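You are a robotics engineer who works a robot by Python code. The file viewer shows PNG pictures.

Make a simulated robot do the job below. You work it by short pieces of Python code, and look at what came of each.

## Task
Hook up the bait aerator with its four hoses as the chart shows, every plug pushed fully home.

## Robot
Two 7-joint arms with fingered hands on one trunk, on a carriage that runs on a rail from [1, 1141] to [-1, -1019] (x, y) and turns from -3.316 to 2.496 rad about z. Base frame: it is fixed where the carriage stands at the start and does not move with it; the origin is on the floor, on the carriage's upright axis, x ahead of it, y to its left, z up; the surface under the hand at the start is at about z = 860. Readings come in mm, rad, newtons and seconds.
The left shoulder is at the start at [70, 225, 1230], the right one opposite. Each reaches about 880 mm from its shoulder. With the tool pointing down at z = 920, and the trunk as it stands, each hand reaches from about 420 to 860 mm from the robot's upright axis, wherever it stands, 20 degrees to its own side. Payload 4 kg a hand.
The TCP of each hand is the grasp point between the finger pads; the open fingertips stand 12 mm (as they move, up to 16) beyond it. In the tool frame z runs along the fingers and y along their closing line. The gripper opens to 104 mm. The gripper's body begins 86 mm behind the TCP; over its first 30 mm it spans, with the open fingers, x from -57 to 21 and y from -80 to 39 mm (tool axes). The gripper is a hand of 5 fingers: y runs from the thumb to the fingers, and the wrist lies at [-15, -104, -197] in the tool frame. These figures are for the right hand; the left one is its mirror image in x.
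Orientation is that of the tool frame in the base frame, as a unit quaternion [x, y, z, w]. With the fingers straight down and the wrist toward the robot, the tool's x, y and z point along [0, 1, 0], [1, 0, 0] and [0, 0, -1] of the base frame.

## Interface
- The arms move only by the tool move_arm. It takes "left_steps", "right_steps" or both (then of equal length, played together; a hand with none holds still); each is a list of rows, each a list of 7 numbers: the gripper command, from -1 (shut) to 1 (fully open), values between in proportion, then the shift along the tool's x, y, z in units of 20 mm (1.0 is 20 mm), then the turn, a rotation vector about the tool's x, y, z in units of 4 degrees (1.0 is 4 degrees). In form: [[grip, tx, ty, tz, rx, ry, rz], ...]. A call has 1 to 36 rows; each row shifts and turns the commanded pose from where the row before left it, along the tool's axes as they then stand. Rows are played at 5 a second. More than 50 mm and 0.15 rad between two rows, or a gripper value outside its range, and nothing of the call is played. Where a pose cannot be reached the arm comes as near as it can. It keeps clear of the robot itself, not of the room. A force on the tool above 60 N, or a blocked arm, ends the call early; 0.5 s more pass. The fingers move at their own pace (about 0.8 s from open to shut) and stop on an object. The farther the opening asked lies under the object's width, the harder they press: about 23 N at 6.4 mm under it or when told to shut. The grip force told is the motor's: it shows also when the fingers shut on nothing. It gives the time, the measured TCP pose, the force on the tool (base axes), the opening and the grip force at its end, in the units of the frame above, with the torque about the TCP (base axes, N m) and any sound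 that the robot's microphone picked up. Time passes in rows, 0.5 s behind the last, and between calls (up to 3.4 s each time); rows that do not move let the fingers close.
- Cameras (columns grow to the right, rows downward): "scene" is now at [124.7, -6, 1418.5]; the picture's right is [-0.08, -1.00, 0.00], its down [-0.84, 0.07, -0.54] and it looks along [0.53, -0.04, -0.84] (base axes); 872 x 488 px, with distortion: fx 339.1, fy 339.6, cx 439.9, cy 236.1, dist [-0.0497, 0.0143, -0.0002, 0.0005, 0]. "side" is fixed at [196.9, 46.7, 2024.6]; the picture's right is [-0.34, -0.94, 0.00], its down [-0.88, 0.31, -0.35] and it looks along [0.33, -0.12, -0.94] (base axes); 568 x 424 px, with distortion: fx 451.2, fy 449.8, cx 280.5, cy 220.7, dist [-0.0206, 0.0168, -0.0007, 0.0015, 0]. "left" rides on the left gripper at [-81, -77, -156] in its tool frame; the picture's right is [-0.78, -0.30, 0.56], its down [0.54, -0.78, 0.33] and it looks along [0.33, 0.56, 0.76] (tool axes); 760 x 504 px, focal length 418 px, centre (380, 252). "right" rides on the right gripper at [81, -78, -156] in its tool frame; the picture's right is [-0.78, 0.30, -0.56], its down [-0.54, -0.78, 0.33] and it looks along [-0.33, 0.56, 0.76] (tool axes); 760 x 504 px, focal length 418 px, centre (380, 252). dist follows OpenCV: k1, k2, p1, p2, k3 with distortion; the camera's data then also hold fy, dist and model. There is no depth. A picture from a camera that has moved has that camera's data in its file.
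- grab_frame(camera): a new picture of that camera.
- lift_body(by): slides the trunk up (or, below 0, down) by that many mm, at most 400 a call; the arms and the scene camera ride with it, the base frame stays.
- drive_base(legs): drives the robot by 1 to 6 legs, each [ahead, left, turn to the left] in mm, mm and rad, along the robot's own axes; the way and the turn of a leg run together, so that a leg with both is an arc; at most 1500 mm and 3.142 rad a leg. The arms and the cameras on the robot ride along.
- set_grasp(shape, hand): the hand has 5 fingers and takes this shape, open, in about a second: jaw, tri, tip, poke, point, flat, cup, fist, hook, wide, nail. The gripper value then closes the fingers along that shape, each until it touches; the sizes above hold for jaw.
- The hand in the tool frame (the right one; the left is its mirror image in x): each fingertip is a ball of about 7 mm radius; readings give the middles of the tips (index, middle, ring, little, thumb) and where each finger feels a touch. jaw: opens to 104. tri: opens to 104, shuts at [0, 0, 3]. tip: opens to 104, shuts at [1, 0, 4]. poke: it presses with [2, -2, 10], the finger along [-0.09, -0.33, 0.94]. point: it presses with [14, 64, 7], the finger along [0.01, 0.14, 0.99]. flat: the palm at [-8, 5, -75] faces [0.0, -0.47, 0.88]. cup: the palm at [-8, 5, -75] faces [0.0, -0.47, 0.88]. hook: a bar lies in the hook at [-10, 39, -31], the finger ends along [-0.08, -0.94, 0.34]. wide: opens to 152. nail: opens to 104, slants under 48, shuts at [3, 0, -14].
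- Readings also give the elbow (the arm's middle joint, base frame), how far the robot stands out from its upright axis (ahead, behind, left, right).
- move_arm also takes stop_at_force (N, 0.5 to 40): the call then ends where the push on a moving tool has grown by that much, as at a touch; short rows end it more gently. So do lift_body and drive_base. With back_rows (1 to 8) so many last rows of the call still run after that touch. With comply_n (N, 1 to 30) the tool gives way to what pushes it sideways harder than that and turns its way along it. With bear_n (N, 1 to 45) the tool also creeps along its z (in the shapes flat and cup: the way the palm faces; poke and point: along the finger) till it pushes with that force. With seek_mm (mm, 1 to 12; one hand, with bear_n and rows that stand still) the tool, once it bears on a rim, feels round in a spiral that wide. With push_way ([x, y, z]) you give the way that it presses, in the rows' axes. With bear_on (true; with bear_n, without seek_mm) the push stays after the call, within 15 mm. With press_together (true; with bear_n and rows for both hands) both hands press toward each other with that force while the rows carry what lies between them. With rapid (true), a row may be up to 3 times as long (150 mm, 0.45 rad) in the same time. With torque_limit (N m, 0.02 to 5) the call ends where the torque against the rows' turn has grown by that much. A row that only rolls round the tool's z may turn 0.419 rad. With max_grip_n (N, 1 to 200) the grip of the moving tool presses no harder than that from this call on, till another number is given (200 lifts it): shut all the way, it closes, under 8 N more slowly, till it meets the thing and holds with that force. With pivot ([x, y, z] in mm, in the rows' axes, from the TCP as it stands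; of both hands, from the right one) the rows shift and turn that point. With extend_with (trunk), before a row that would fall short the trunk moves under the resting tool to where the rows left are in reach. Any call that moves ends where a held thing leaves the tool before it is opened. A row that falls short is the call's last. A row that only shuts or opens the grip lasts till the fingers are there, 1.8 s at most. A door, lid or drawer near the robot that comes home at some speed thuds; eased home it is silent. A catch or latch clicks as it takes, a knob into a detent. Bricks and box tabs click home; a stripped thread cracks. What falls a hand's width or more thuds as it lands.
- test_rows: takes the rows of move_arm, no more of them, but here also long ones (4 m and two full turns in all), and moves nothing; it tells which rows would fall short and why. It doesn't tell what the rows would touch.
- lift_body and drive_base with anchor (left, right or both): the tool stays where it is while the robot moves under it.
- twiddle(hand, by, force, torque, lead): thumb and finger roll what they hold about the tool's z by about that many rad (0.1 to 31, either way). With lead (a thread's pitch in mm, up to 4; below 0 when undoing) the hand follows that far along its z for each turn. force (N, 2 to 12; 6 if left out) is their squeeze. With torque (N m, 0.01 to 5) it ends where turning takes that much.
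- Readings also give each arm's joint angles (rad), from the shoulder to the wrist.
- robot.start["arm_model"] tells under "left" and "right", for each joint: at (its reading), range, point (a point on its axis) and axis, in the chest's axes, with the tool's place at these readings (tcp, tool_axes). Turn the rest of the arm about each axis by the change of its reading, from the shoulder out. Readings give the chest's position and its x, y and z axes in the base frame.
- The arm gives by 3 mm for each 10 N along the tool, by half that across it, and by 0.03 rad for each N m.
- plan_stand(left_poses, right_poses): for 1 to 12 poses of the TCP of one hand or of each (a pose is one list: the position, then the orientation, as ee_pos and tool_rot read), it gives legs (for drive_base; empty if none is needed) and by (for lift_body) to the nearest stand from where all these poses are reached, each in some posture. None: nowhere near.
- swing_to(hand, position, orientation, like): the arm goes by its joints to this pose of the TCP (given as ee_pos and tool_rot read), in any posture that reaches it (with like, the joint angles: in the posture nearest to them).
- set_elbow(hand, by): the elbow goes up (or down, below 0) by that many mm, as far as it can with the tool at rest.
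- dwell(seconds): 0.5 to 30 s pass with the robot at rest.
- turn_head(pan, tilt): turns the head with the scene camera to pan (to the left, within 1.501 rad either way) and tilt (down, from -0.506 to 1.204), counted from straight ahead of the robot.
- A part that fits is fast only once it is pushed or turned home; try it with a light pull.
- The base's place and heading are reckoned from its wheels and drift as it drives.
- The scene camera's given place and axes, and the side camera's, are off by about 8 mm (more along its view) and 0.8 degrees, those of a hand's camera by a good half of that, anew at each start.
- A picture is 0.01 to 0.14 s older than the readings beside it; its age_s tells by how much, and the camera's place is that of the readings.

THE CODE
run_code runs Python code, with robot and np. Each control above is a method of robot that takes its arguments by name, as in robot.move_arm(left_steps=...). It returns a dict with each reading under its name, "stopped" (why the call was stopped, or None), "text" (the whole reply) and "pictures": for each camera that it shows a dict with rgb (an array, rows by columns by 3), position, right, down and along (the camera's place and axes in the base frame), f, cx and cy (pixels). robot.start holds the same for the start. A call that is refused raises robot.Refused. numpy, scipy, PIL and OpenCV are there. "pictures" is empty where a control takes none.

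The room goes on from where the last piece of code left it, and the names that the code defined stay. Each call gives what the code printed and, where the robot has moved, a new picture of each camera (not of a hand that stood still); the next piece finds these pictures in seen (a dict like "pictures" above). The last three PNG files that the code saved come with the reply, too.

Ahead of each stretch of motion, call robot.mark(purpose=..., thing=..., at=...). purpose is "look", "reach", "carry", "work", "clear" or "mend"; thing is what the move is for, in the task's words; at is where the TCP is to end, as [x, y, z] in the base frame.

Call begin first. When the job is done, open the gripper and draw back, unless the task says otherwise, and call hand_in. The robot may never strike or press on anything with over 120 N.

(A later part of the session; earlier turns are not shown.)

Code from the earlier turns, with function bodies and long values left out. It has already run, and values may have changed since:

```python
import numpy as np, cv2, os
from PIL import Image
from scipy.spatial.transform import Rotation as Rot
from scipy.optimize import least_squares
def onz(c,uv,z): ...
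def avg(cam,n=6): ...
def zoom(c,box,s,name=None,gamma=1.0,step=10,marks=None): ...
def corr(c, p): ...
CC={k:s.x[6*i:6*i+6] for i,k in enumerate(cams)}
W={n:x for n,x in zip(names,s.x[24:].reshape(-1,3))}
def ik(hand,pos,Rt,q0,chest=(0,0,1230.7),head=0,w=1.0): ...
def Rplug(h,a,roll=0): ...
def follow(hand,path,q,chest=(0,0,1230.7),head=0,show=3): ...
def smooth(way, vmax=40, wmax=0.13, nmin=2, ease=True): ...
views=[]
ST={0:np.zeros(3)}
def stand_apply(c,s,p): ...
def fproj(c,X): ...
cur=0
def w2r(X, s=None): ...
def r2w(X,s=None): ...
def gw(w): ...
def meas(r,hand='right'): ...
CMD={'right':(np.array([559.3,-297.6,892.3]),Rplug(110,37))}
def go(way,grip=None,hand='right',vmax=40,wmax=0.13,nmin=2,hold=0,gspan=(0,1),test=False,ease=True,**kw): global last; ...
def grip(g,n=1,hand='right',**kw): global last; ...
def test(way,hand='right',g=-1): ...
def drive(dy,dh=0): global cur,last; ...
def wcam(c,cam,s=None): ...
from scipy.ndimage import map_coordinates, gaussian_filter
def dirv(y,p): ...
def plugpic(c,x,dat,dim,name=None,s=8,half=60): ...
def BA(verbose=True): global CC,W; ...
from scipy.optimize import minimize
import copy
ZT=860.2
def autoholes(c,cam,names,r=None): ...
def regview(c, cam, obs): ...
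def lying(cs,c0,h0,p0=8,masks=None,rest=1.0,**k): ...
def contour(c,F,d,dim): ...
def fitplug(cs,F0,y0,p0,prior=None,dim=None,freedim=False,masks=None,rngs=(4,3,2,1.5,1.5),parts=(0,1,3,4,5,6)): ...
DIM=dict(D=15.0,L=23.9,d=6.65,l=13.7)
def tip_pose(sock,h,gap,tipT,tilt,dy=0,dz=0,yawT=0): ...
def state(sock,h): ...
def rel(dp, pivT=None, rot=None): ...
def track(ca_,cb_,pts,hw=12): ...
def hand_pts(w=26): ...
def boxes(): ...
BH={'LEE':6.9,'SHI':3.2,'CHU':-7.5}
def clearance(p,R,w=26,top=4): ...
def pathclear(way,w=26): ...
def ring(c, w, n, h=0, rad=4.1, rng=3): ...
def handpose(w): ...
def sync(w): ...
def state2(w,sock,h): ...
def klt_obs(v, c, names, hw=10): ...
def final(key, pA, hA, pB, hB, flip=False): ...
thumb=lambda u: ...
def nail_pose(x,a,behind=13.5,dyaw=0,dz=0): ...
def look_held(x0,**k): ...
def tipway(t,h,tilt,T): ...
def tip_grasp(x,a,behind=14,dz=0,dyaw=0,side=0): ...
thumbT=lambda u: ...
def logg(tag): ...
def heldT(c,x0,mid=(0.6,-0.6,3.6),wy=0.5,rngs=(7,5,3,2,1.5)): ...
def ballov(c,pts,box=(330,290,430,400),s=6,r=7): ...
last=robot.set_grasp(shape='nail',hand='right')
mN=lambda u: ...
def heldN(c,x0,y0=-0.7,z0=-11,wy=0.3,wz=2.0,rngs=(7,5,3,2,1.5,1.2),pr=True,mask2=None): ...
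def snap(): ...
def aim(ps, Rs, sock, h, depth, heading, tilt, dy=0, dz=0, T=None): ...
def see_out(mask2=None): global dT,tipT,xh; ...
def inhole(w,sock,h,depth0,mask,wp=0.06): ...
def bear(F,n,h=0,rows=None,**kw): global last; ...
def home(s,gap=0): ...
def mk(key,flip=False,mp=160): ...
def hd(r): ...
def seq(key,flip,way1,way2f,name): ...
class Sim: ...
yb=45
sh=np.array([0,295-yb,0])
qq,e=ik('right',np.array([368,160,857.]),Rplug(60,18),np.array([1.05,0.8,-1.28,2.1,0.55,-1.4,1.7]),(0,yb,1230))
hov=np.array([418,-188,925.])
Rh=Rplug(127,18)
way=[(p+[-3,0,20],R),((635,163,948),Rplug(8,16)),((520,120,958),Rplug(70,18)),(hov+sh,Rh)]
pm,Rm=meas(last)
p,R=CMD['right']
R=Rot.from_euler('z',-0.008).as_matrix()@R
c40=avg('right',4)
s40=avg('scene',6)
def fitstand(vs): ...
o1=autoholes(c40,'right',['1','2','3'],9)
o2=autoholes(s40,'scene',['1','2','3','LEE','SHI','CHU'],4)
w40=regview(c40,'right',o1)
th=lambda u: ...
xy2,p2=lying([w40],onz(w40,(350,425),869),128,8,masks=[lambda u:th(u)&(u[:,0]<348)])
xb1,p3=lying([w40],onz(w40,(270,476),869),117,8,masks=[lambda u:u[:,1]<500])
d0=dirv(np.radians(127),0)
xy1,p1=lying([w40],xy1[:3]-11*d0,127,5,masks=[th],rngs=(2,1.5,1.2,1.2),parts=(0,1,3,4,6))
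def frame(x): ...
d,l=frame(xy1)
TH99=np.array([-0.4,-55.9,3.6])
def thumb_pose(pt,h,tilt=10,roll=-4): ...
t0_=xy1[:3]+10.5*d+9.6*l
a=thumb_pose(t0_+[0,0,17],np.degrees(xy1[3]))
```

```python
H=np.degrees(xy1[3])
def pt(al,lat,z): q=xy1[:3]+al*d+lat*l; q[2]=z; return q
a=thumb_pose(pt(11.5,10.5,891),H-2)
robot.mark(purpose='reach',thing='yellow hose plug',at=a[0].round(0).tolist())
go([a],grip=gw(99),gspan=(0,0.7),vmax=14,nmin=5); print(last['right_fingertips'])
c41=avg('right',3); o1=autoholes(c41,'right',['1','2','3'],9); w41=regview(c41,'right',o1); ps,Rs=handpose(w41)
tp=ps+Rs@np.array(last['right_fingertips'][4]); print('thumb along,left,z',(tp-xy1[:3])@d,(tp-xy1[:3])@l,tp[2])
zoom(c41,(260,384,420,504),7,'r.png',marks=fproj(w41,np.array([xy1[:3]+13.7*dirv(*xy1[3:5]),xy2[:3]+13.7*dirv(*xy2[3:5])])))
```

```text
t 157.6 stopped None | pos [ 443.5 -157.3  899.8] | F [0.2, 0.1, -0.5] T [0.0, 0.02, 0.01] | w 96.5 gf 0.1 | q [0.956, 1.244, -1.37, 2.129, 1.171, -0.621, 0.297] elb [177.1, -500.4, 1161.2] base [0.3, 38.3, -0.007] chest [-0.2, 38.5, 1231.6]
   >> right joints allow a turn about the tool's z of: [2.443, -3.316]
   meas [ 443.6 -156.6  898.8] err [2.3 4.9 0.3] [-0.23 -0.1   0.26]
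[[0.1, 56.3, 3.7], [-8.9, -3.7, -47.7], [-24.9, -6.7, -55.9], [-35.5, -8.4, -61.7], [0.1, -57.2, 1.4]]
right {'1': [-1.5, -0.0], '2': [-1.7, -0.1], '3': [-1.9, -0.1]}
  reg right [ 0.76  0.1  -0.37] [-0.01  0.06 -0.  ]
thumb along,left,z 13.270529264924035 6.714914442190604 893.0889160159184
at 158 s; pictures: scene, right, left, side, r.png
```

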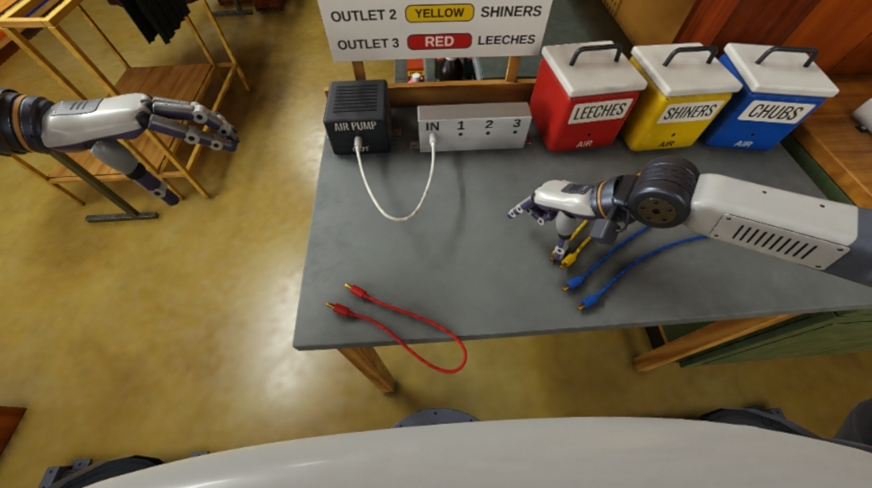

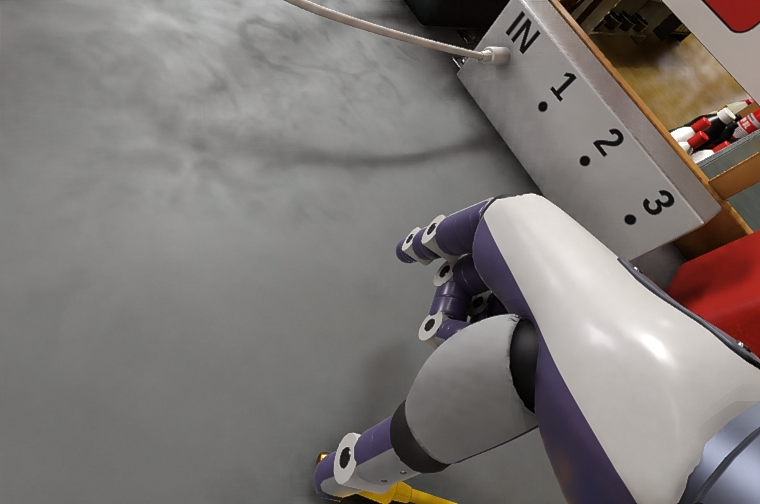

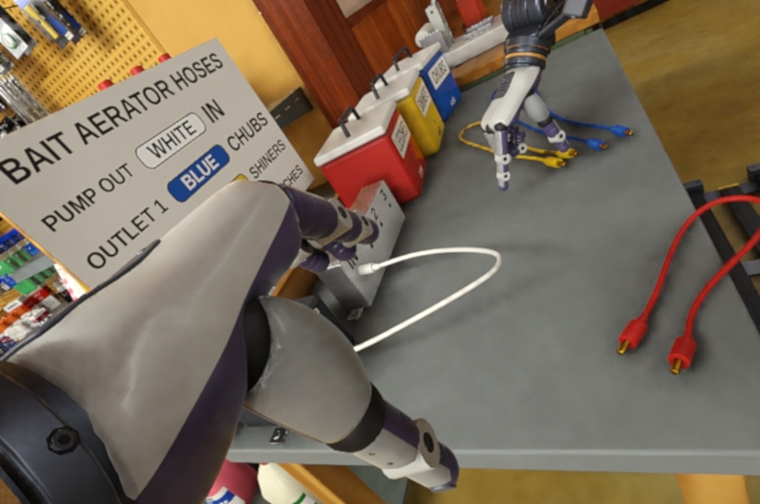

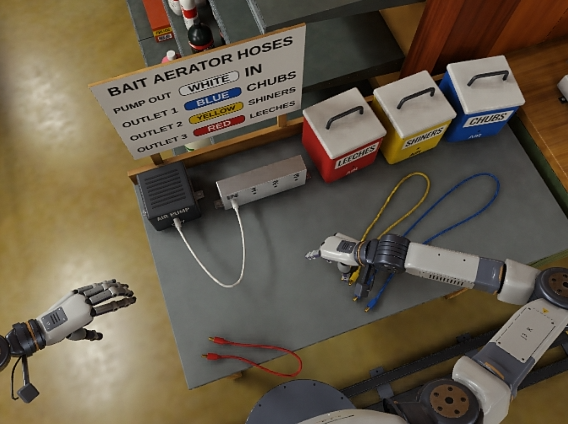

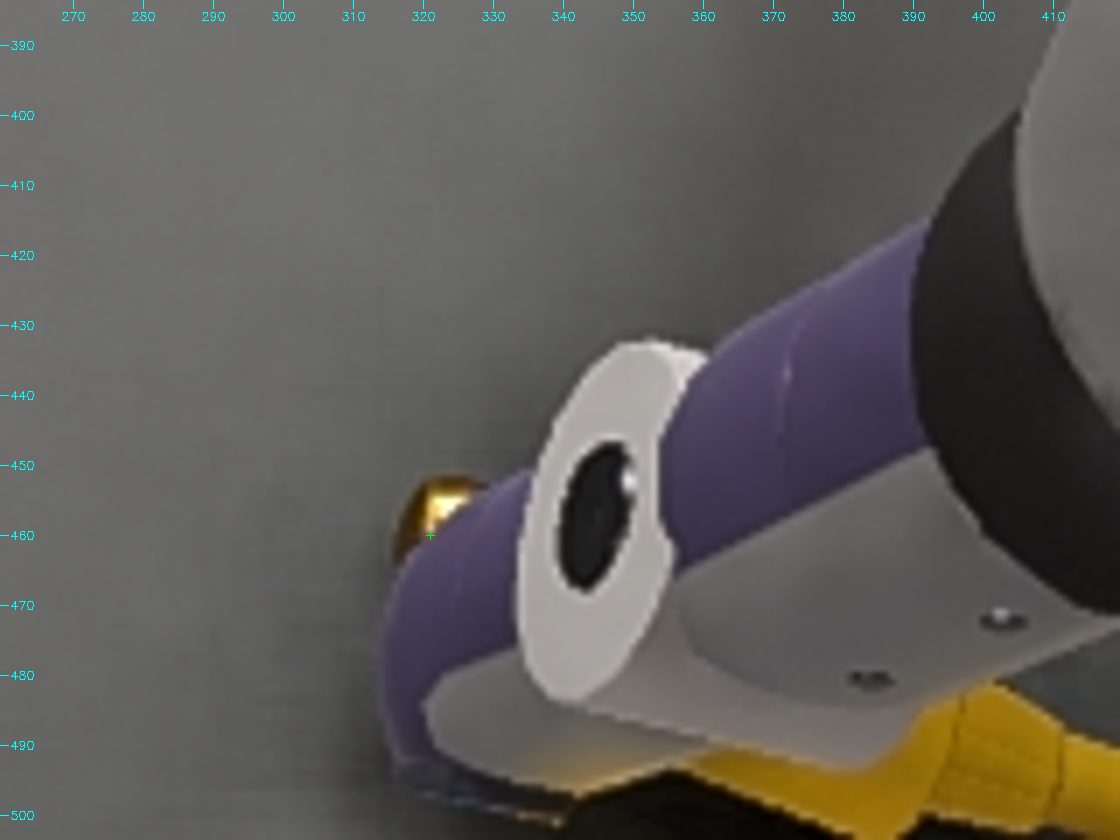

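```python
p,R=CMD['right']
def tpt(al,lat,z): return p+(pt(al,lat,z)-tp),R
r_=go([tpt(11.8,10.3,884),tpt(11.5,9.5,878),tpt(11.3,7.5,873),tpt(6.5,-37,873)],vmax=5,stop_at_force=4,ease=False)
CMD['right']=(CMD['right'][0]+(w2r(ps)-p),CMD['right'][1]) if last['stopped'] is None else CMD['right']
GZ=np.array([2.8,-1.0,-10.6])
def gpose(x,a,behind=15,dyaw=0,dz=0,side=0,roll=0):
    d_=dirv(*x[3:5]); c=w2r(x[:3]-behind*d_); R=Rplug(np.degrees(x[3]-ST[cur][2])+dyaw,a,roll); c[2]+=dz
    return c+side*R[:,1]-R@GZ,R
if last['stopped'] is None:
    xe=xy1.copy(); xe[:3]+=-3.5*d-44*l; xe[3]=np.radians(122)
    b=gpose(xe,15,dz=15); p,R=CMD['right']
    go([(p+[0,0,9]+3*l,R),b],grip=gw(30),gspan=(0.1,0.9),vmax=12,wmax=0.08,hold=1)
c42=avg('right',3); zoom(c42,(280,260,500,440),5,'r.png',step=20)
```

```text
t 160.8 stopped None | pos [ 479.8 -133.3  878.3] | F [0.4, 0.6, 1.1] T [-0.01, 0.03, 0.0] | w 96.4 gf 0.0 | q [0.953, 1.098, -1.367, 1.995, 1.143, -0.639, 0.298] elb [213.4, -481.7, 1134.2] base [0.3, 38.3, -0.007] chest [-0.2, 38.8, 1231.6]
   >> right joints allow a turn about the tool's z of: [2.618, -3.142]
   meas [ 480.6 -133.6  878. ] err [ 1.6  4.6 -0.4] [-0.33 -0.03  0.17]
t 162.9 stopped None | pos [ 455.4 -185.5  871.7] | F [-0.7, 0.2, -0.4] T [0.04, 0.04, -0.01] | w 31.2 gf 0.0 | q [0.918, 1.237, -1.361, 1.998, 1.325, -0.611, 0.236] elb [177.6, -502.2, 1155.3] base [0.3, 38.3, -0.007] chest [-0.2, 38.8, 1231.6]
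   >> right joints allow a turn about the tool's z of: [2.618, -3.142]
   meas [ 456.2 -185.6  871.2] err [-1.5 -1.7 -1.5] [-0.14  0.24  0.65]
at 163 s; pictures: scene, right, side, r.png
```

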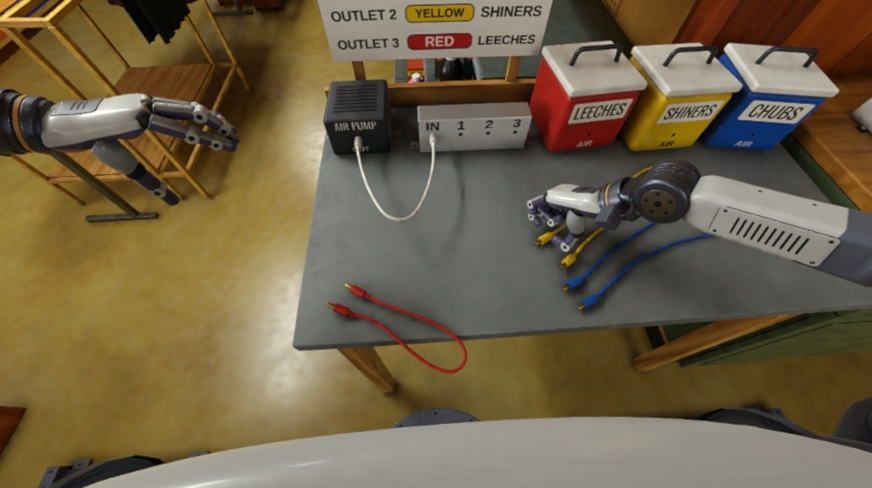

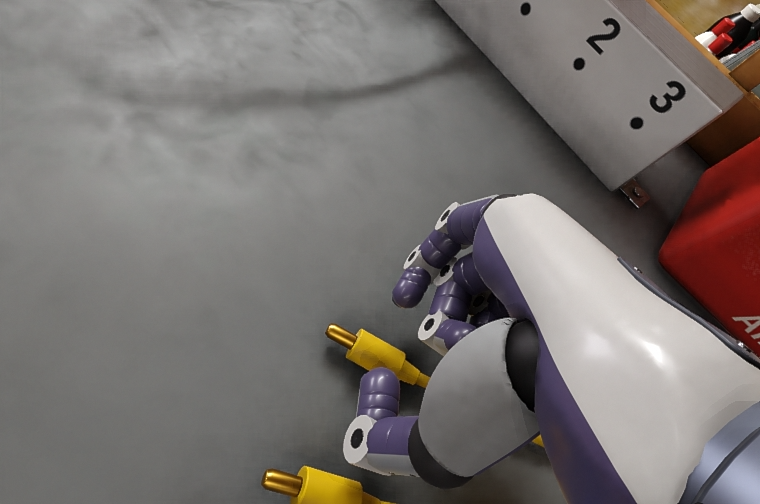

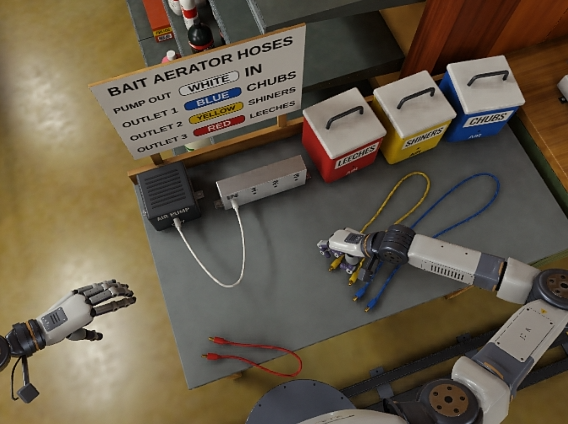

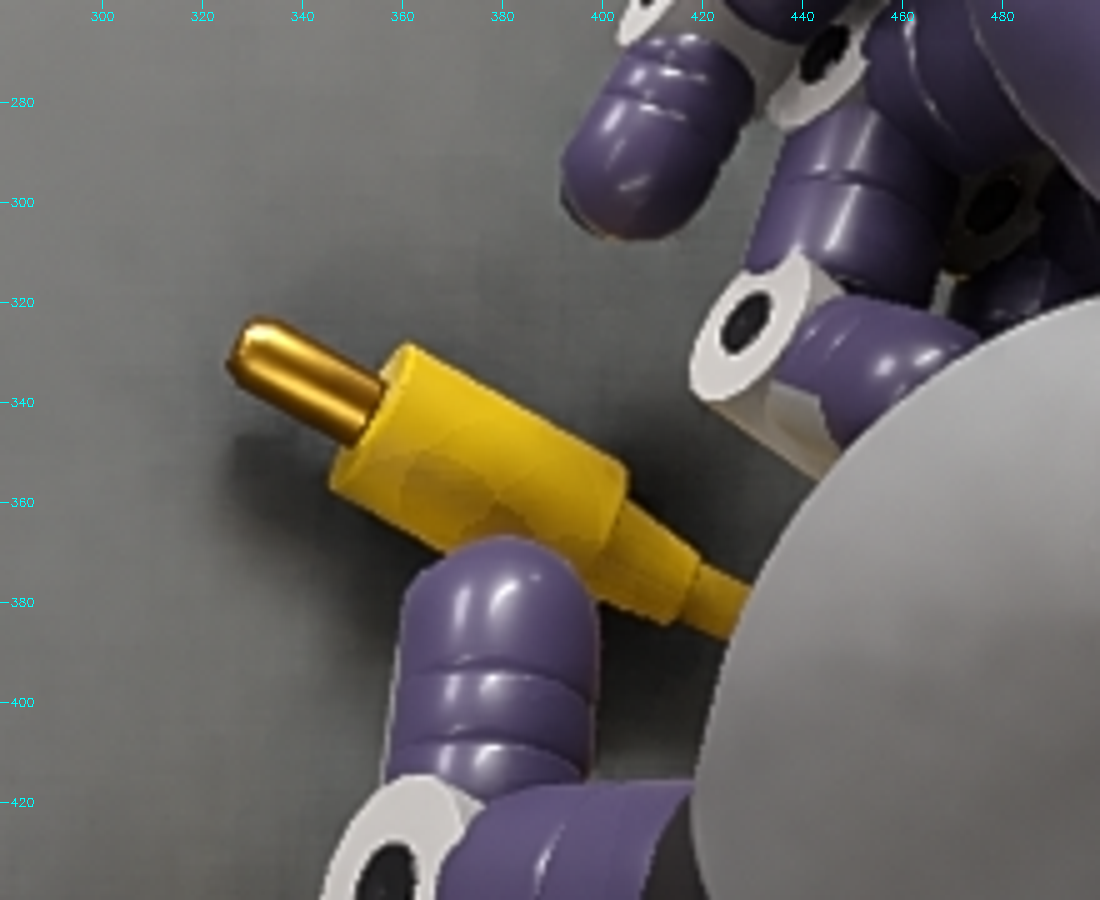

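```python
def seeplug(c,names,px,h,p0=7,rr=9,mask=None):
    w=regview(c,'right',autoholes(c,'right',names,rr)) if names else wcam(c,'right')
    m=lambda u:((u[:,0]-379)**2+(u[:,1]-386)**2>23**2)&((u[:,0]-432)**2+(u[:,1]-326)**2>18**2)&(u[:,0]<424)
    x,pic=lying([w],onz(w,px,869),h,p0,masks=[mask or m],rngs=(4,3,2,1.5,1.2),parts=(0,1,3,4,6)); Image.fromarray(pic).save('p.png')
    ps,Rs=handpose(w); pm,_=meas(last); ps=(ps+r2w(pm))/2
    d_=dirv(*x[3:5]); F=Rs.T@(x[:3]-ps); dd=Rs.T@d_; s_=(F[0]-2.8)/dd[0]; print('behind %.1f'%s_,'axis at pads',(F-s_*dd).round(1),'dir',np.degrees([np.arctan2(dd[1],dd[0]),np.arcsin(dd[2])]).round(1),'hand',ps.round(1))
    return w,x,ps,Rs
w42,xy1,ps,Rs=seeplug(c42,['2','3'],(377,356),117)
xy2,_=lying([w42],onz(w42,(331,490),869),128,10,masks=[lambda u:u[:,1]<500])
d,l=frame(xy1); print('y2 centre rel pinch',(xy2[:3]-12*dirv(*xy2[3:5])-xy1[:3]+15*d)@np.c_[d,l])
```

```text
right {'2': [0.8, 1.8], '3': [0.5, 1.7]}
  reg right [-0.53 -0.7  -0.44] [ 0.05 -0.02 -0.04]
lying: face [ 447.62 -178.08  868.  ] heading,pitch [117.49   2.12]
behind 7.3 axis at pads [ 2.8 -4.4  4.4] dir [ 5.3 12.8] hand [ 456.8 -185.4  871.3]
lying: face [ 395.81 -210.75  867.51] heading,pitch [127.02   0.51]
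y2 centre rel pinch [-1.89 59.05]
at 163 s; pictures: p.png
```

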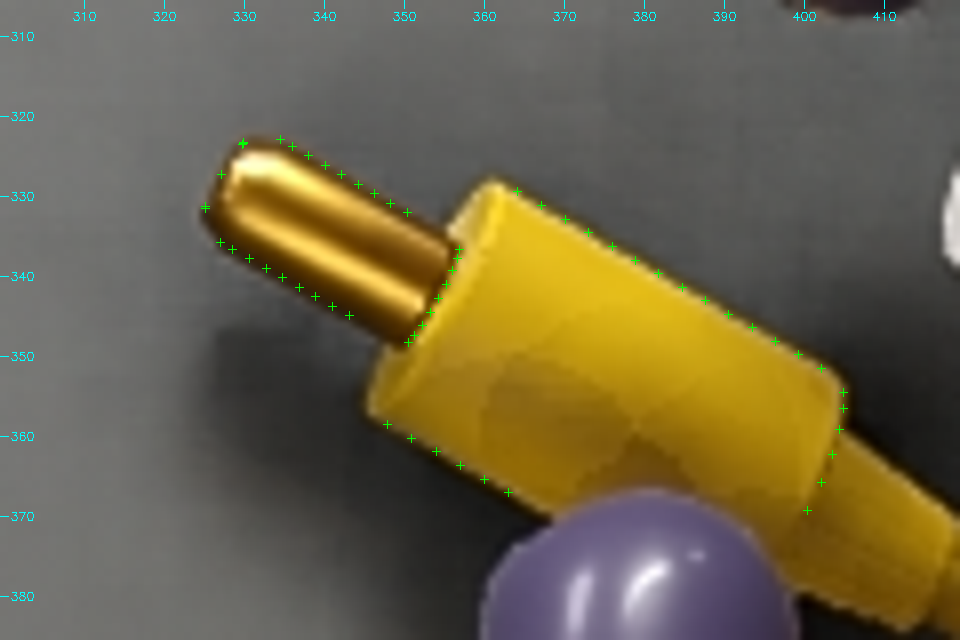

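```python
mN=lambda u:((u[:,0]-379)**2+(u[:,1]-386)**2>23**2)&((u[:,0]-432)**2+(u[:,1]-326)**2>18**2)&(u[:,0]<424)
def lying2(w,x0,mask,ps_=(2,6,10,14,18)):
    # try several pitches, each started on the same picture outline, and keep the best fit
    out=[]
    for p0 in ps_:
        def pri(x,wp): return np.array([(x[2]-(ZT+7.45*np.cos(x[4])+24*max(np.sin(x[4]),0)))/0.4,(x[4]-np.radians(p0))/wp])
        x,dat,dm=fitplug([w],x0[:3],x0[3],np.radians(p0),prior=lambda x:pri(x,0.003),masks=[mask],rngs=(4,3,2),parts=(0,1,3,4))
        x,dat,dm=fitplug([w],x[:3],x[3],x[4],prior=lambda x:pri(x,0.2),masks=[mask],rngs=(1.5,1.2,1.2))
        E,n,ok,sg=dat[0]; P_,T_,I_=contour(w,x[:3],dirv(*x[3:5]),dm); r=((fproj(w,P_)-E)*n).sum(1)[ok]
        out.append((np.sqrt((r**2).mean()),x,dat,ok.sum(),(ok&(I_==5)).sum())); print(p0,'->',x[:3].round(1),np.degrees(x[3:5]).round(1),'rms %.2f'%out[-1][0],out[-1][3:])
    b=min(out,key=lambda t:t[0]-0.02*t[4]); return b[1],plugpic(w,b[1],b[2][0],DIM)
xy1,pic=lying2(w42,xy1,mN); Image.fromarray(pic).save('p.png')
```

```text
2 -> [ 447.4 -178.1  868.5] [118.2   3.7] rms 0.23 (np.int64(70), np.int64(10))
6 -> [ 447.4 -178.1  868.5] [118.2   3.7] rms 0.22 (np.int64(70), np.int64(10))
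10 -> [ 447.4 -178.1  868.5] [118.2   3.7] rms 0.23 (np.int64(70), np.int64(10))
14 -> [ 447.4 -178.1  868.5] [118.2   3.7] rms 0.23 (np.int64(70), np.int64(10))
18 -> [ 447.4 -178.1  868.5] [118.2   3.8] rms 0.23 (np.int64(70), np.int64(10))
at 163 s; pictures: p.png
```

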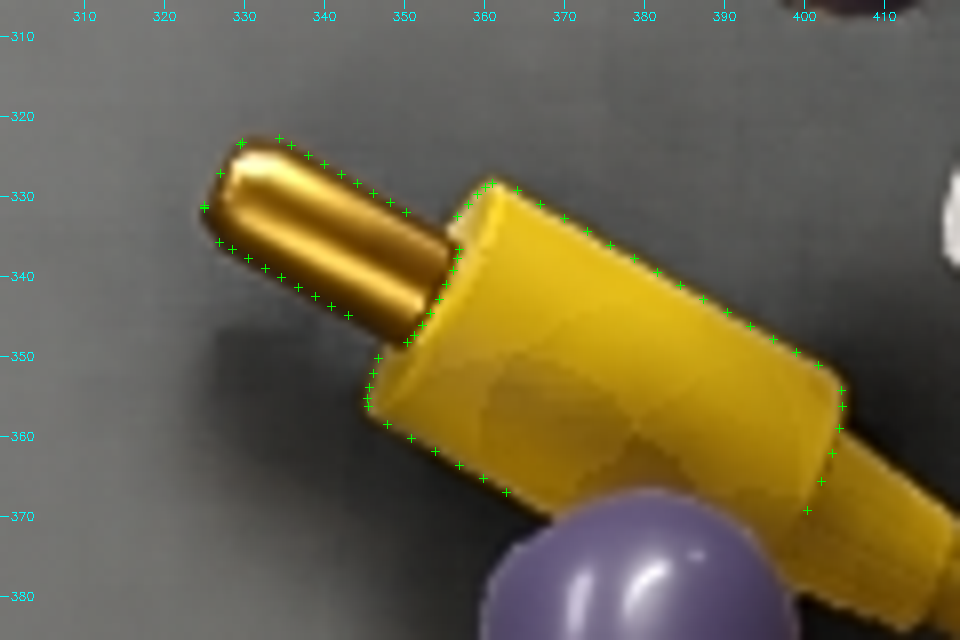

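```python
def inhand(c,x,names=None,mask=None):
    w=regview(c,'right',autoholes(c,'right',names,9)) if names else wcam(c,'right')
    x,pic=lying2(w,x,mask or mN,ps_=(np.degrees(x[4]),)); ps,Rs=handpose(w)
    d_=dirv(*x[3:5]); F=Rs.T@(x[:3]-ps); dd=Rs.T@d_; s_=(F[0]-2.8)/dd[0]; a=F-s_*dd
    print('behind %.1f'%s_,'axis at pads',a.round(1),'dir',np.degrees([np.arctan2(dd[1],dd[0]),np.arcsin(dd[2])]).round(1),'hand',ps.round(1))
    return x,s_,a,np.r_[F,np.arctan2(dd[1],dd[0]),np.arcsin(dd[2])],pic
def fix(target,ps):
    # command for a target, given that the present command stands at the seen place ps
    return target[0]+CMD['right'][0]-w2r(ps),target[1]
pg,Rg=fix(gpose(xy1,12,15.5,side=1.2,dz=0.2),ps)
robot.mark(purpose='reach',thing='yellow hose plug',at=pg.round(0).tolist())
go([(pg+[0,0,8],Rg),(pg,Rg)],grip=gw(24),gspan=(0,0.5),vmax=6,wmax=0.06,hold=1)
c43=avg('right',2); mN2=lambda u:mN(u)&((u[:,0]-381)**2+(u[:,1]-377)**2>22**2)
xy1,s_,a,xh,pic=inhand(c43,xy1,['2','3'],mN2); Image.fromarray(pic).save('p.png')
if abs(a[2]+10.4)<1.2 and abs(s_-15.5)<2.2 and abs(a[1]+1)<3.5:
    grip(-1,3,max_grip_n=10); logg('y1 shut')
```

```text
t 164.3 stopped None | pos [ 456.5 -191.6  859. ] | F [-0.6, -0.6, -0.4] T [-0.01, 0.01, 0.01] | w 23.5 gf 0.0 | q [0.876, 1.236, -1.36, 2.026, 1.098, -0.606, 0.442] elb [172.0, -502.4, 1152.0] base [0.3, 38.3, -0.007] chest [-0.2, 38.7, 1231.6]
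   >> right joints allow a turn about the tool's z of: [2.443, -0.175]
   meas [ 456.9 -191.1  858.2] err [-0.8 -1.4  0.1] [-0.24  0.18  0.23]
right {'2': [1.1, 0.4], '3': [1.0, 0.2]}
  reg right [-0.58 -0.09 -0.15] [ 0.01 -0.03 -0.02]
3.700408447929517 -> [ 446.8 -177.6  868.5] [118.2   3.5] rms 0.26 (np.int64(75), np.int64(10))
behind 15.5 axis at pads [ 2.8 -3.5 -9.6] dir [0.2 8.3] hand [ 457.5 -190.3  857.6]
t 166.3 stopped None | pos [ 456.5 -191.6  859.2] | F [-0.1, -1.5, -0.2] T [0.02, -0.02, -0.01] | w 6.9 gf 9.3 | q [0.876, 1.236, -1.36, 2.026, 1.098, -0.606, 0.442] elb [172.0, -502.4, 1152.0] base [0.3, 38.3, -0.007] chest [-0.2, 38.8, 1231.6]
   >> left_mean force: [0.08, -0.03, -0.04]
   >> right_mean force: [0.09, -0.09, 0.12]
   >> right_touch: [[0.3, 4.8, -7.8], -, -, -, [0.2, -9.4, -8.6]]
   >> right joints allow a turn about the tool's z of: [2.443, -0.175]
   tips [2.7, 9.5, -13.0] [2.1, -14.4, -14.2]
   tips [  2.7   9.5 -13. ] [  2.1 -14.4 -14.2] touch [[0.3, 4.8, -7.8], [0.2, -9.4, -8.6]]
at 166 s; pictures: scene, right, side, p.png
```

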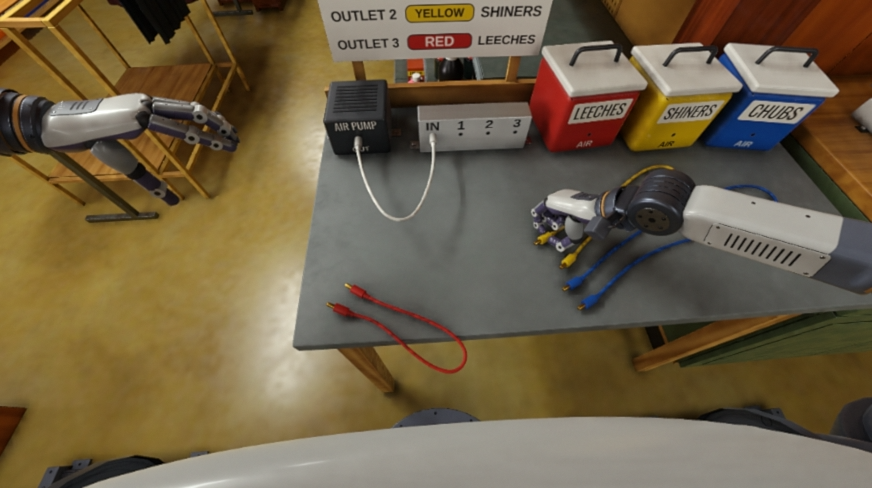

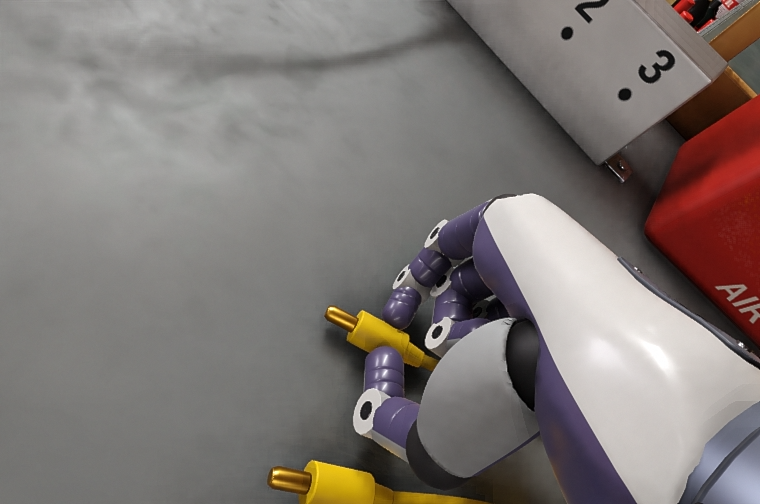

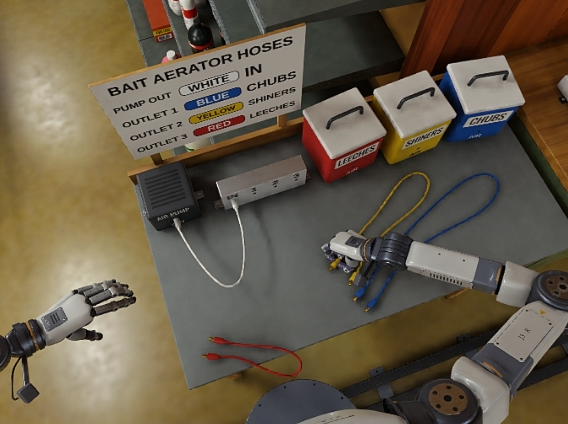

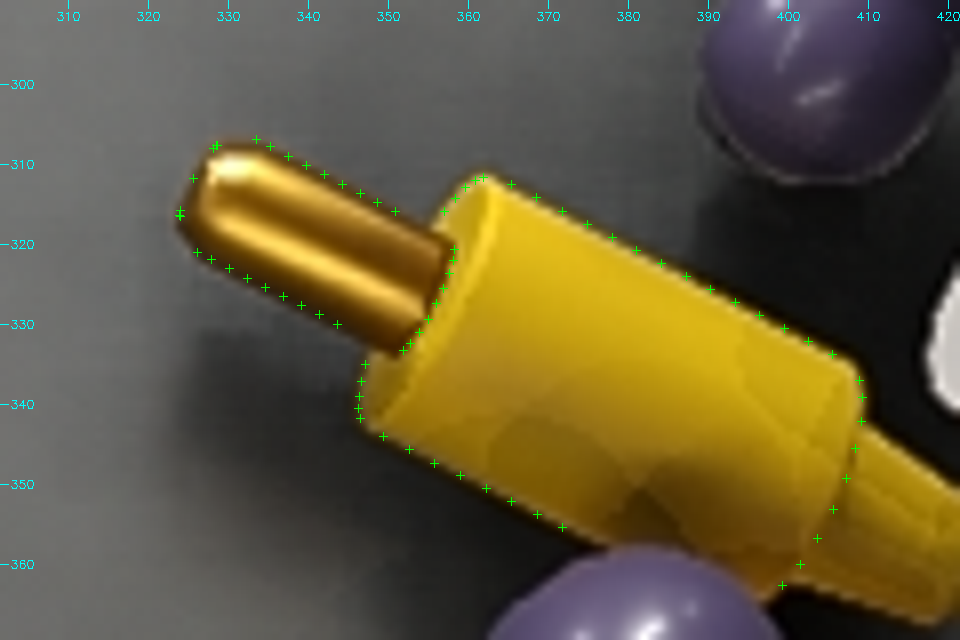

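```python
c44=avg('right',2)
xh,tipT,dT,pic=heldN(c44,xh,y0=-2.2,z0=-9.6,wy=1,wz=3); Image.fromarray(pic).save('p.png')
def cpose(x,y,h,z=909,tilt=14):
    R=Rplug(h-np.degrees(ST[cur][2]),tilt); return w2r([x,y,z])-R@(GZ+[3.5,0,0.5]),R
def prepose(s,gap,tilt=17,dh=0,dz=0):
    return tip_pose(s,BH.get(s,0),gap,tipT,tilt,dz=dz,yawT=dh)
p,R=CMD['right']
way=[(p+[0,0,12],R),cpose(515,-215,85,902),cpose(590,-330,42,909),cpose(610,-470,14,909,16),prepose('SHI',40)]
print(test(way)); pathclear(way,12)
qq=follow('right',smooth([(p,R)]+way,40,0.13),np.array(last['right_joint angles']),(0,38.8,1231.6),-0.007,show=4)
```

```text
held: axis at pads [ 2.8 -2.2 -7.9] behind 15.1 yaw,tilt [1.4 8.5] tip [31.3 -1.6 -3.6]
every row is in reach
min clearance (('SHIlid', (np.float64(38.5), [88.0, -86.0, -168.0])), array([ 606., -530.,  896.]))
   [ 494. -208.  883.] [ 0.84  1.21 -1.25  2.05  0.81 -0.76  0.98] err 0.0 elbow [ 178. -536.  -87.]
   [ 542. -262.  893.] [ 0.83  1.16 -1.16  1.98  0.61 -1.02  1.44] err 0.0 elbow [ 189. -529.  -98.]
   [ 588. -340.  898.] [ 0.86  1.07 -1.1   1.79  0.56 -1.26  1.73] err 0.0 elbow [ 211. -515. -109.]
   [ 606. -481.  897.] [ 0.88  1.07 -1.04  1.48  0.57 -1.33  1.91] err 0.0 elbow [ 214. -515. -106.]
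   [ 606. -530.  896.] [ 0.89  1.06 -1.02  1.35  0.57 -1.33  1.95] err 0.0 elbow [ 217. -513. -106.]
at 166 s; pictures: scene, side, p.png
```

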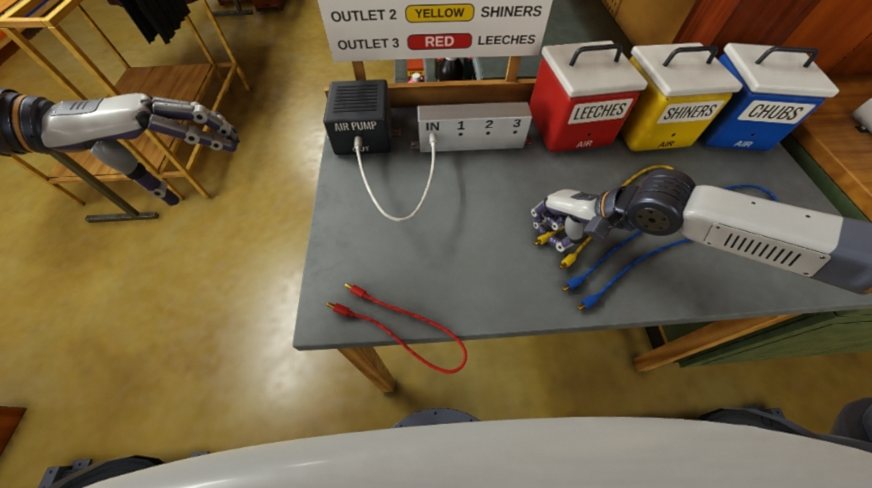

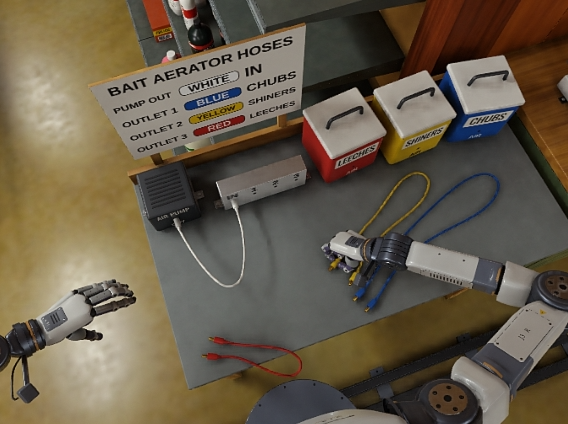

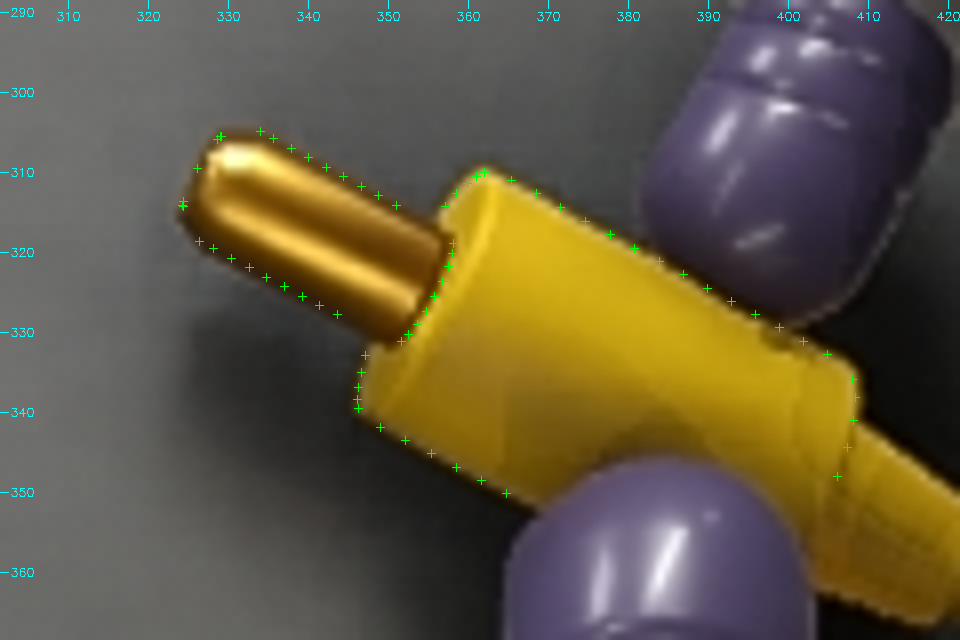

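```python
p,R=CMD['right']
robot.mark(purpose='reach',thing='yellow hose plug',at=(p-[0,0,2.5]).round(0).tolist())
go([(p+[0,0,-2.8],R)],nmin=2); logg('y1 seat')
xh,tipT,dT,pic=heldN(snap(),xh,y0=-2.2,z0=-9.6,wy=1,wz=3,rngs=(3,2,1.2))
way=[(p+[0,0,12],R),cpose(515,-215,85,902),cpose(590,-330,42,909),cpose(610,-470,14,909,16),prepose('SHI',40)]
robot.mark(purpose='carry',thing='yellow hose plug',at=way[-1][0].round(0).tolist())
go(way,vmax=22,wmax=0.1); logg('y1 carried')
```

```text
t 166.9 stopped None | pos [ 456.4 -191.3  858.6] | F [0.2, -0.3, 2.8] T [0.03, 0.01, 0.0] | w 7.0 gf 9.5 | q [0.873, 1.234, -1.36, 2.023, 1.096, -0.602, 0.442] elb [175.1, -497.2, 1149.3] base [0.3, 38.3, -0.007] chest [-0.5, 38.9, 1231.7]
   >> right_touch: [[-0.1, 5.3, -9.2], -, -, -, [0.7, -9.2, -9.5]]
   >> right joints allow a turn about the tool's z of: [2.443, -0.175]
   meas [ 456.6 -191.1  858.2] err [-1.1 -1.4  2.9] [-0.17  0.08  0.28]
   tips [  2.7   9.5 -13. ] [  3.6 -14.4 -15. ] touch [[-0.1, 5.3, -9.2], [0.7, -9.2, -9.5]]
held: axis at pads [ 2.8 -2.3 -9.1] behind 15.3 yaw,tilt [0.9 8.4] tip [31.5 -1.8 -4.9]
t 172.4 stopped None | pos [ 605.4 -530.8  896.9] | F [-0.3, 0.1, 0.4] T [0.04, -0.01, 0.04] | w 7.2 gf 10.2 | q [0.922, 1.082, -1.073, 1.351, 0.599, -1.321, 1.969] elb [218.1, -476.4, 1135.6] base [0.3, 38.3, -0.007] chest [-0.2, 38.8, 1231.7]
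   >> right_touch: [[0.0, 4.1, -9.0], -, -, -, [0.4, -9.3, -10.1]]
   >> right joints allow a turn about the tool's z of: [1.396, -1.222]
   meas [ 606.  -530.4  895.3] err [ 0.2 -0.4  0.4] [0.04 0.3  0.22]
   tips [  2.7   9.5 -13. ] [  2.4 -13.9 -14.2] touch [[0.0, 4.1, -9.0], [0.4, -9.3, -10.1]]
at 173 s; pictures: scene, right, side
```

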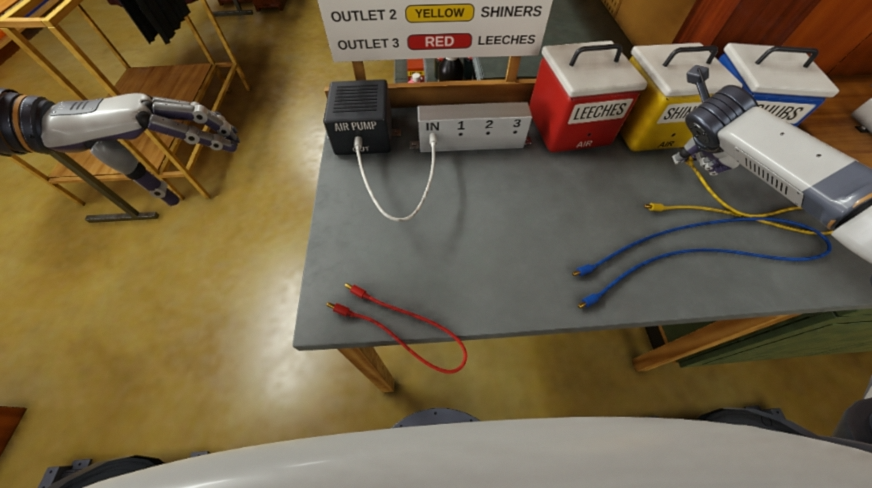

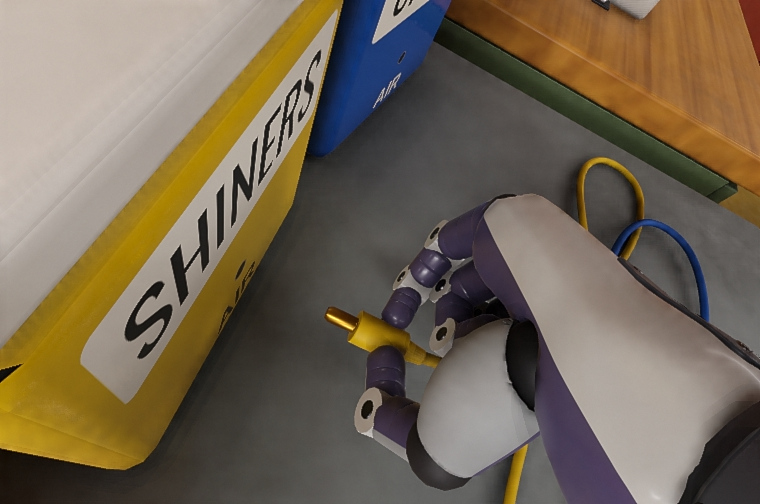

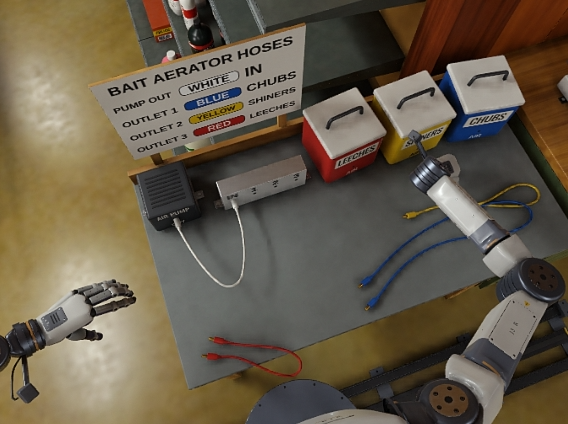

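```python
c45=avg('right',4); s45=avg('scene',6)
xh,tipT,dT,pic=heldN(c45,xh,y0=-2.2,z0=-9.6,wy=0.5,wz=2); Image.fromarray(pic).save('p.png')
w=wcam(c45,'right'); print(fproj(w,W['SHI']),fproj(w,W['CHU']))
def ringpts(w,s,r=3.8):
    t=np.linspace(0,2*np.pi,12)[:,None]; e=np.cross([0,0,1],dirv(np.radians(BH.get(s,0)),0)); return fproj(w,W[s]+r*(np.cos(t)*e+np.sin(t)*[0,0,1]))
Image.fromarray(np.hstack([zoom(c45,(220,250,260,290),16,gamma=0.7,marks=ringpts(w,'SHI')),zoom(c45,(382,38,422,78),16,gamma=0.6,marks=ringpts(w,'CHU'))])).save('r.png')
state('SHI',BH['SHI']); print(BH)
```

```text
held: axis at pads [ 2.8 -2.2 -8.5] behind 14.9 yaw,tilt [-0.1 10.3] tip [31.  -2.2 -3.4]
[[241.89 270.15]] [[402.96  57.37]]
tip rel hole (in,left,up) [-39.84   0.07  -1.28] plug heading 0.3 pitch 6.4
{'LEE': 6.9, 'SHI': 3.2, 'CHU': -7.5}
at 173 s; pictures: p.png, r.png
```

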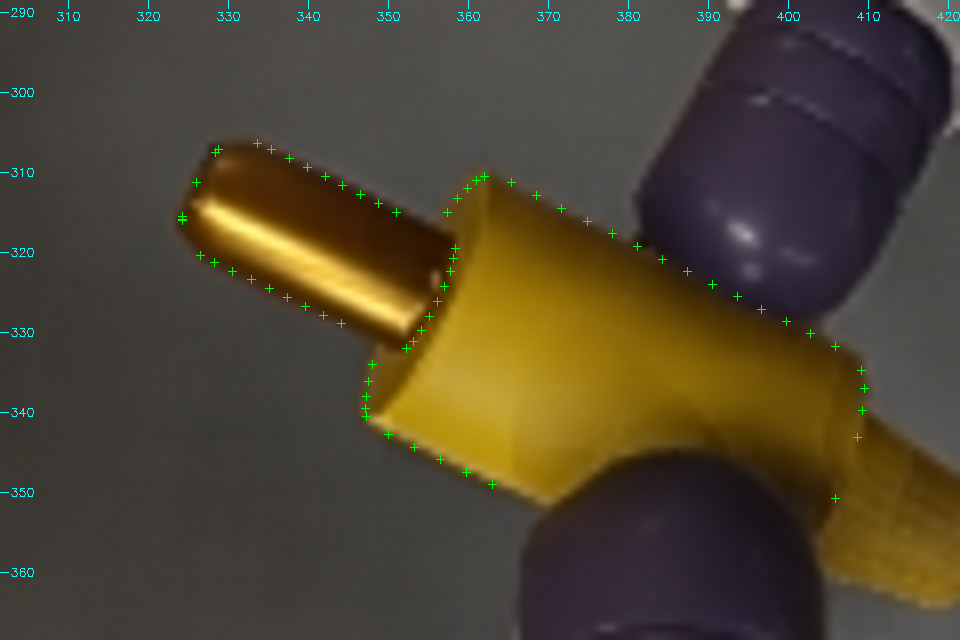

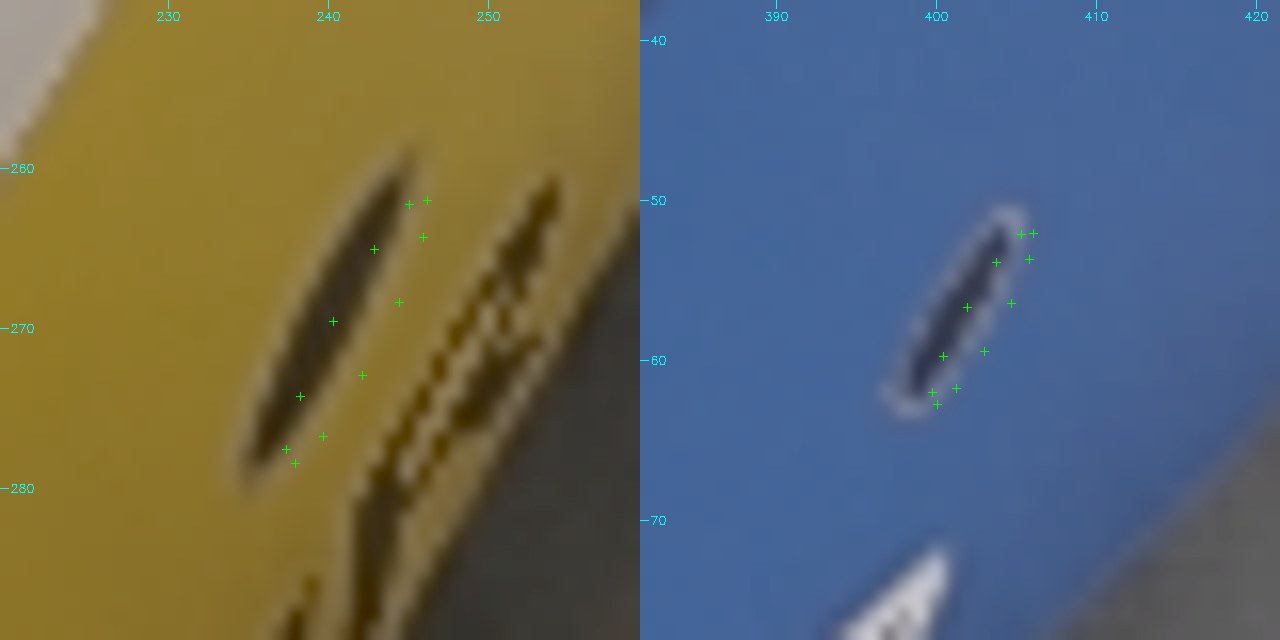

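```python
def ellblob(c,w,s,r=4.2,rng=4):
    # centre of a dark hole seen at a slant
    g=gaussian_filter(c['rgb'].astype(float).mean(2),.5); t=np.linspace(0,2*np.pi,40,endpoint=False)[:,None]; e=np.cross([0,0,1],dirv(np.radians(BH.get(s,0)),0))
    P_=lambda q:fproj(w,W[s]+q*(np.cos(t)*e+np.sin(t)*[0,0,1])); A=np.vstack([P_(q) for q in (1.5,2.5,3.2)]); B=P_(4.6)
    f=lambda U,x:map_coordinates(g,[U[:,1]+x[1],U[:,0]+x[0]],order=1).mean()
    sc=lambda x:f(A,x)-0.5*f(B,x)
    x0=min(([a,b] for a in np.arange(-rng,rng+.1,.5) for b in np.arange(-rng,rng+.1,.5)),key=sc); x=minimize(sc,x0,method='Nelder-Mead').x
    print('hole',s,x.round(2)); return tuple(fproj(w,W[s])[0]+x)
o45={s:ellblob(c45,w,s) for s in ('SHI','CHU')}
views.append(dict(cam='right',c=c45,obs=o45,stand=cur)); j45=len(views)-1
views.append(dict(cam='scene',c=s40,obs=o2,stand=cur))
views.append(dict(cam='right',c=c40,obs=autoholes(c40,'right',['1','2','3'],9),stand=cur))
CC0=copy.deepcopy(CC); W0=copy.deepcopy(W)
BA()
def faceview(w,s,h=None,S=5):
    h=BH.get(s,0) if h is None else h
    e=np.cross([0,0,1],dirv(np.radians(h),0)); Y,Z=np.meshgrid(np.arange(90,-90,-1/S),np.arange(110,-52,-1/S))
    u=fproj(w,W[s]+Y.reshape(-1,1)*e+Z.reshape(-1,1)*[0,0,1]).reshape(Y.shape+(2,)).astype(np.float32); im=cv2.remap(w['rgb'],u[...,0],u[...,1],cv2.INTER_CUBIC)
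    im[::20*S]=(0,255,255); im[:,90*S]=(0,255,255); return im
w45=views[j45]['cc']; Image.fromarray(np.hstack([faceview(w45,'SHI'),faceview(wcam(s40,'scene'),'SHI')])).save('f.png')
state2(w45,'SHI',BH['SHI'])
```

```text
hole SHI [-2.03 -0.4 ]
hole CHU [-1.75 -0.18]
right {'1': [-0.3, 0.6], '2': [-0.3, 0.5], '3': [-0.3, 0.5]}
scene [-4.98 -0.69  8.19] [-0.47 -0.05 -0.68]
side [-0.34 -0.46  3.99] [ 0.15 -0.33  0.3 ]
left [-2.98 -2.29 -5.02] [-0.24  0.11  0.21]
right [-1.21 -7.3  -4.67] [-0.1   0.23 -0.09]
stands {0: [-0.0, -0.0, 0.0], 1: [0.21, -0.29, -0.01], 2: [0.3, 0.27, -0.03]}
right rms 0.14 max 0.29 [-0.42 -0.07 -0.4 ] [ 0.02 -0.   -0.03]
right rms 0.16 max 0.34 [-0.49  0.77  0.4 ] [-0.05 -0.02 -0.01]
right rms 0.03 max 0.04 [ 0.85 -0.4   0.36] [ 0.02  0.03 -0.01]
right rms 0.03 max 0.04 [ 0.13 -0.01 -0.2 ] [0.01 0.02 0.01]
scene rms 0.09 max 0.15 [0.11 0.02 0.06] [-0.01  0.02 -0.02]
right rms 0.03 max 0.04 [ 0.11 -0.17 -0.06] [0.02 0.01 0.  ]
known [[-2.1, 0.6], [1.4, -5.7], [-0.0, -1.6], [2.3, 0.3], [-0.2, -1.1], [-0.6, -0.3], [-0.3, 0.3], [-0.6, -0.6]]
extra [[0.2, -0.4, 0.4], [0.5, 0.1, -0.5, 0.3, -0.2]]
{'OUT': [700.3, 170.4, 909.3], 'IN': [700.2, 10.8, 909.3], '1': [700.2, -49.1, 909.3], '2': [700.1, -109.1, 909.3], '3': [700.0, -169.0, 909.3], 'LEE': [684.7, -331.4, 908.6], 'SHI': [675.0, -524.5, 908.6], 'CHU': [667.2, -712.3, 908.6]}
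seen: tip rel hole (in,left,up) [-40.01   0.37  -2.51] plug heading 0.3 pitch 6.4
at 173 s; pictures: f.png
```

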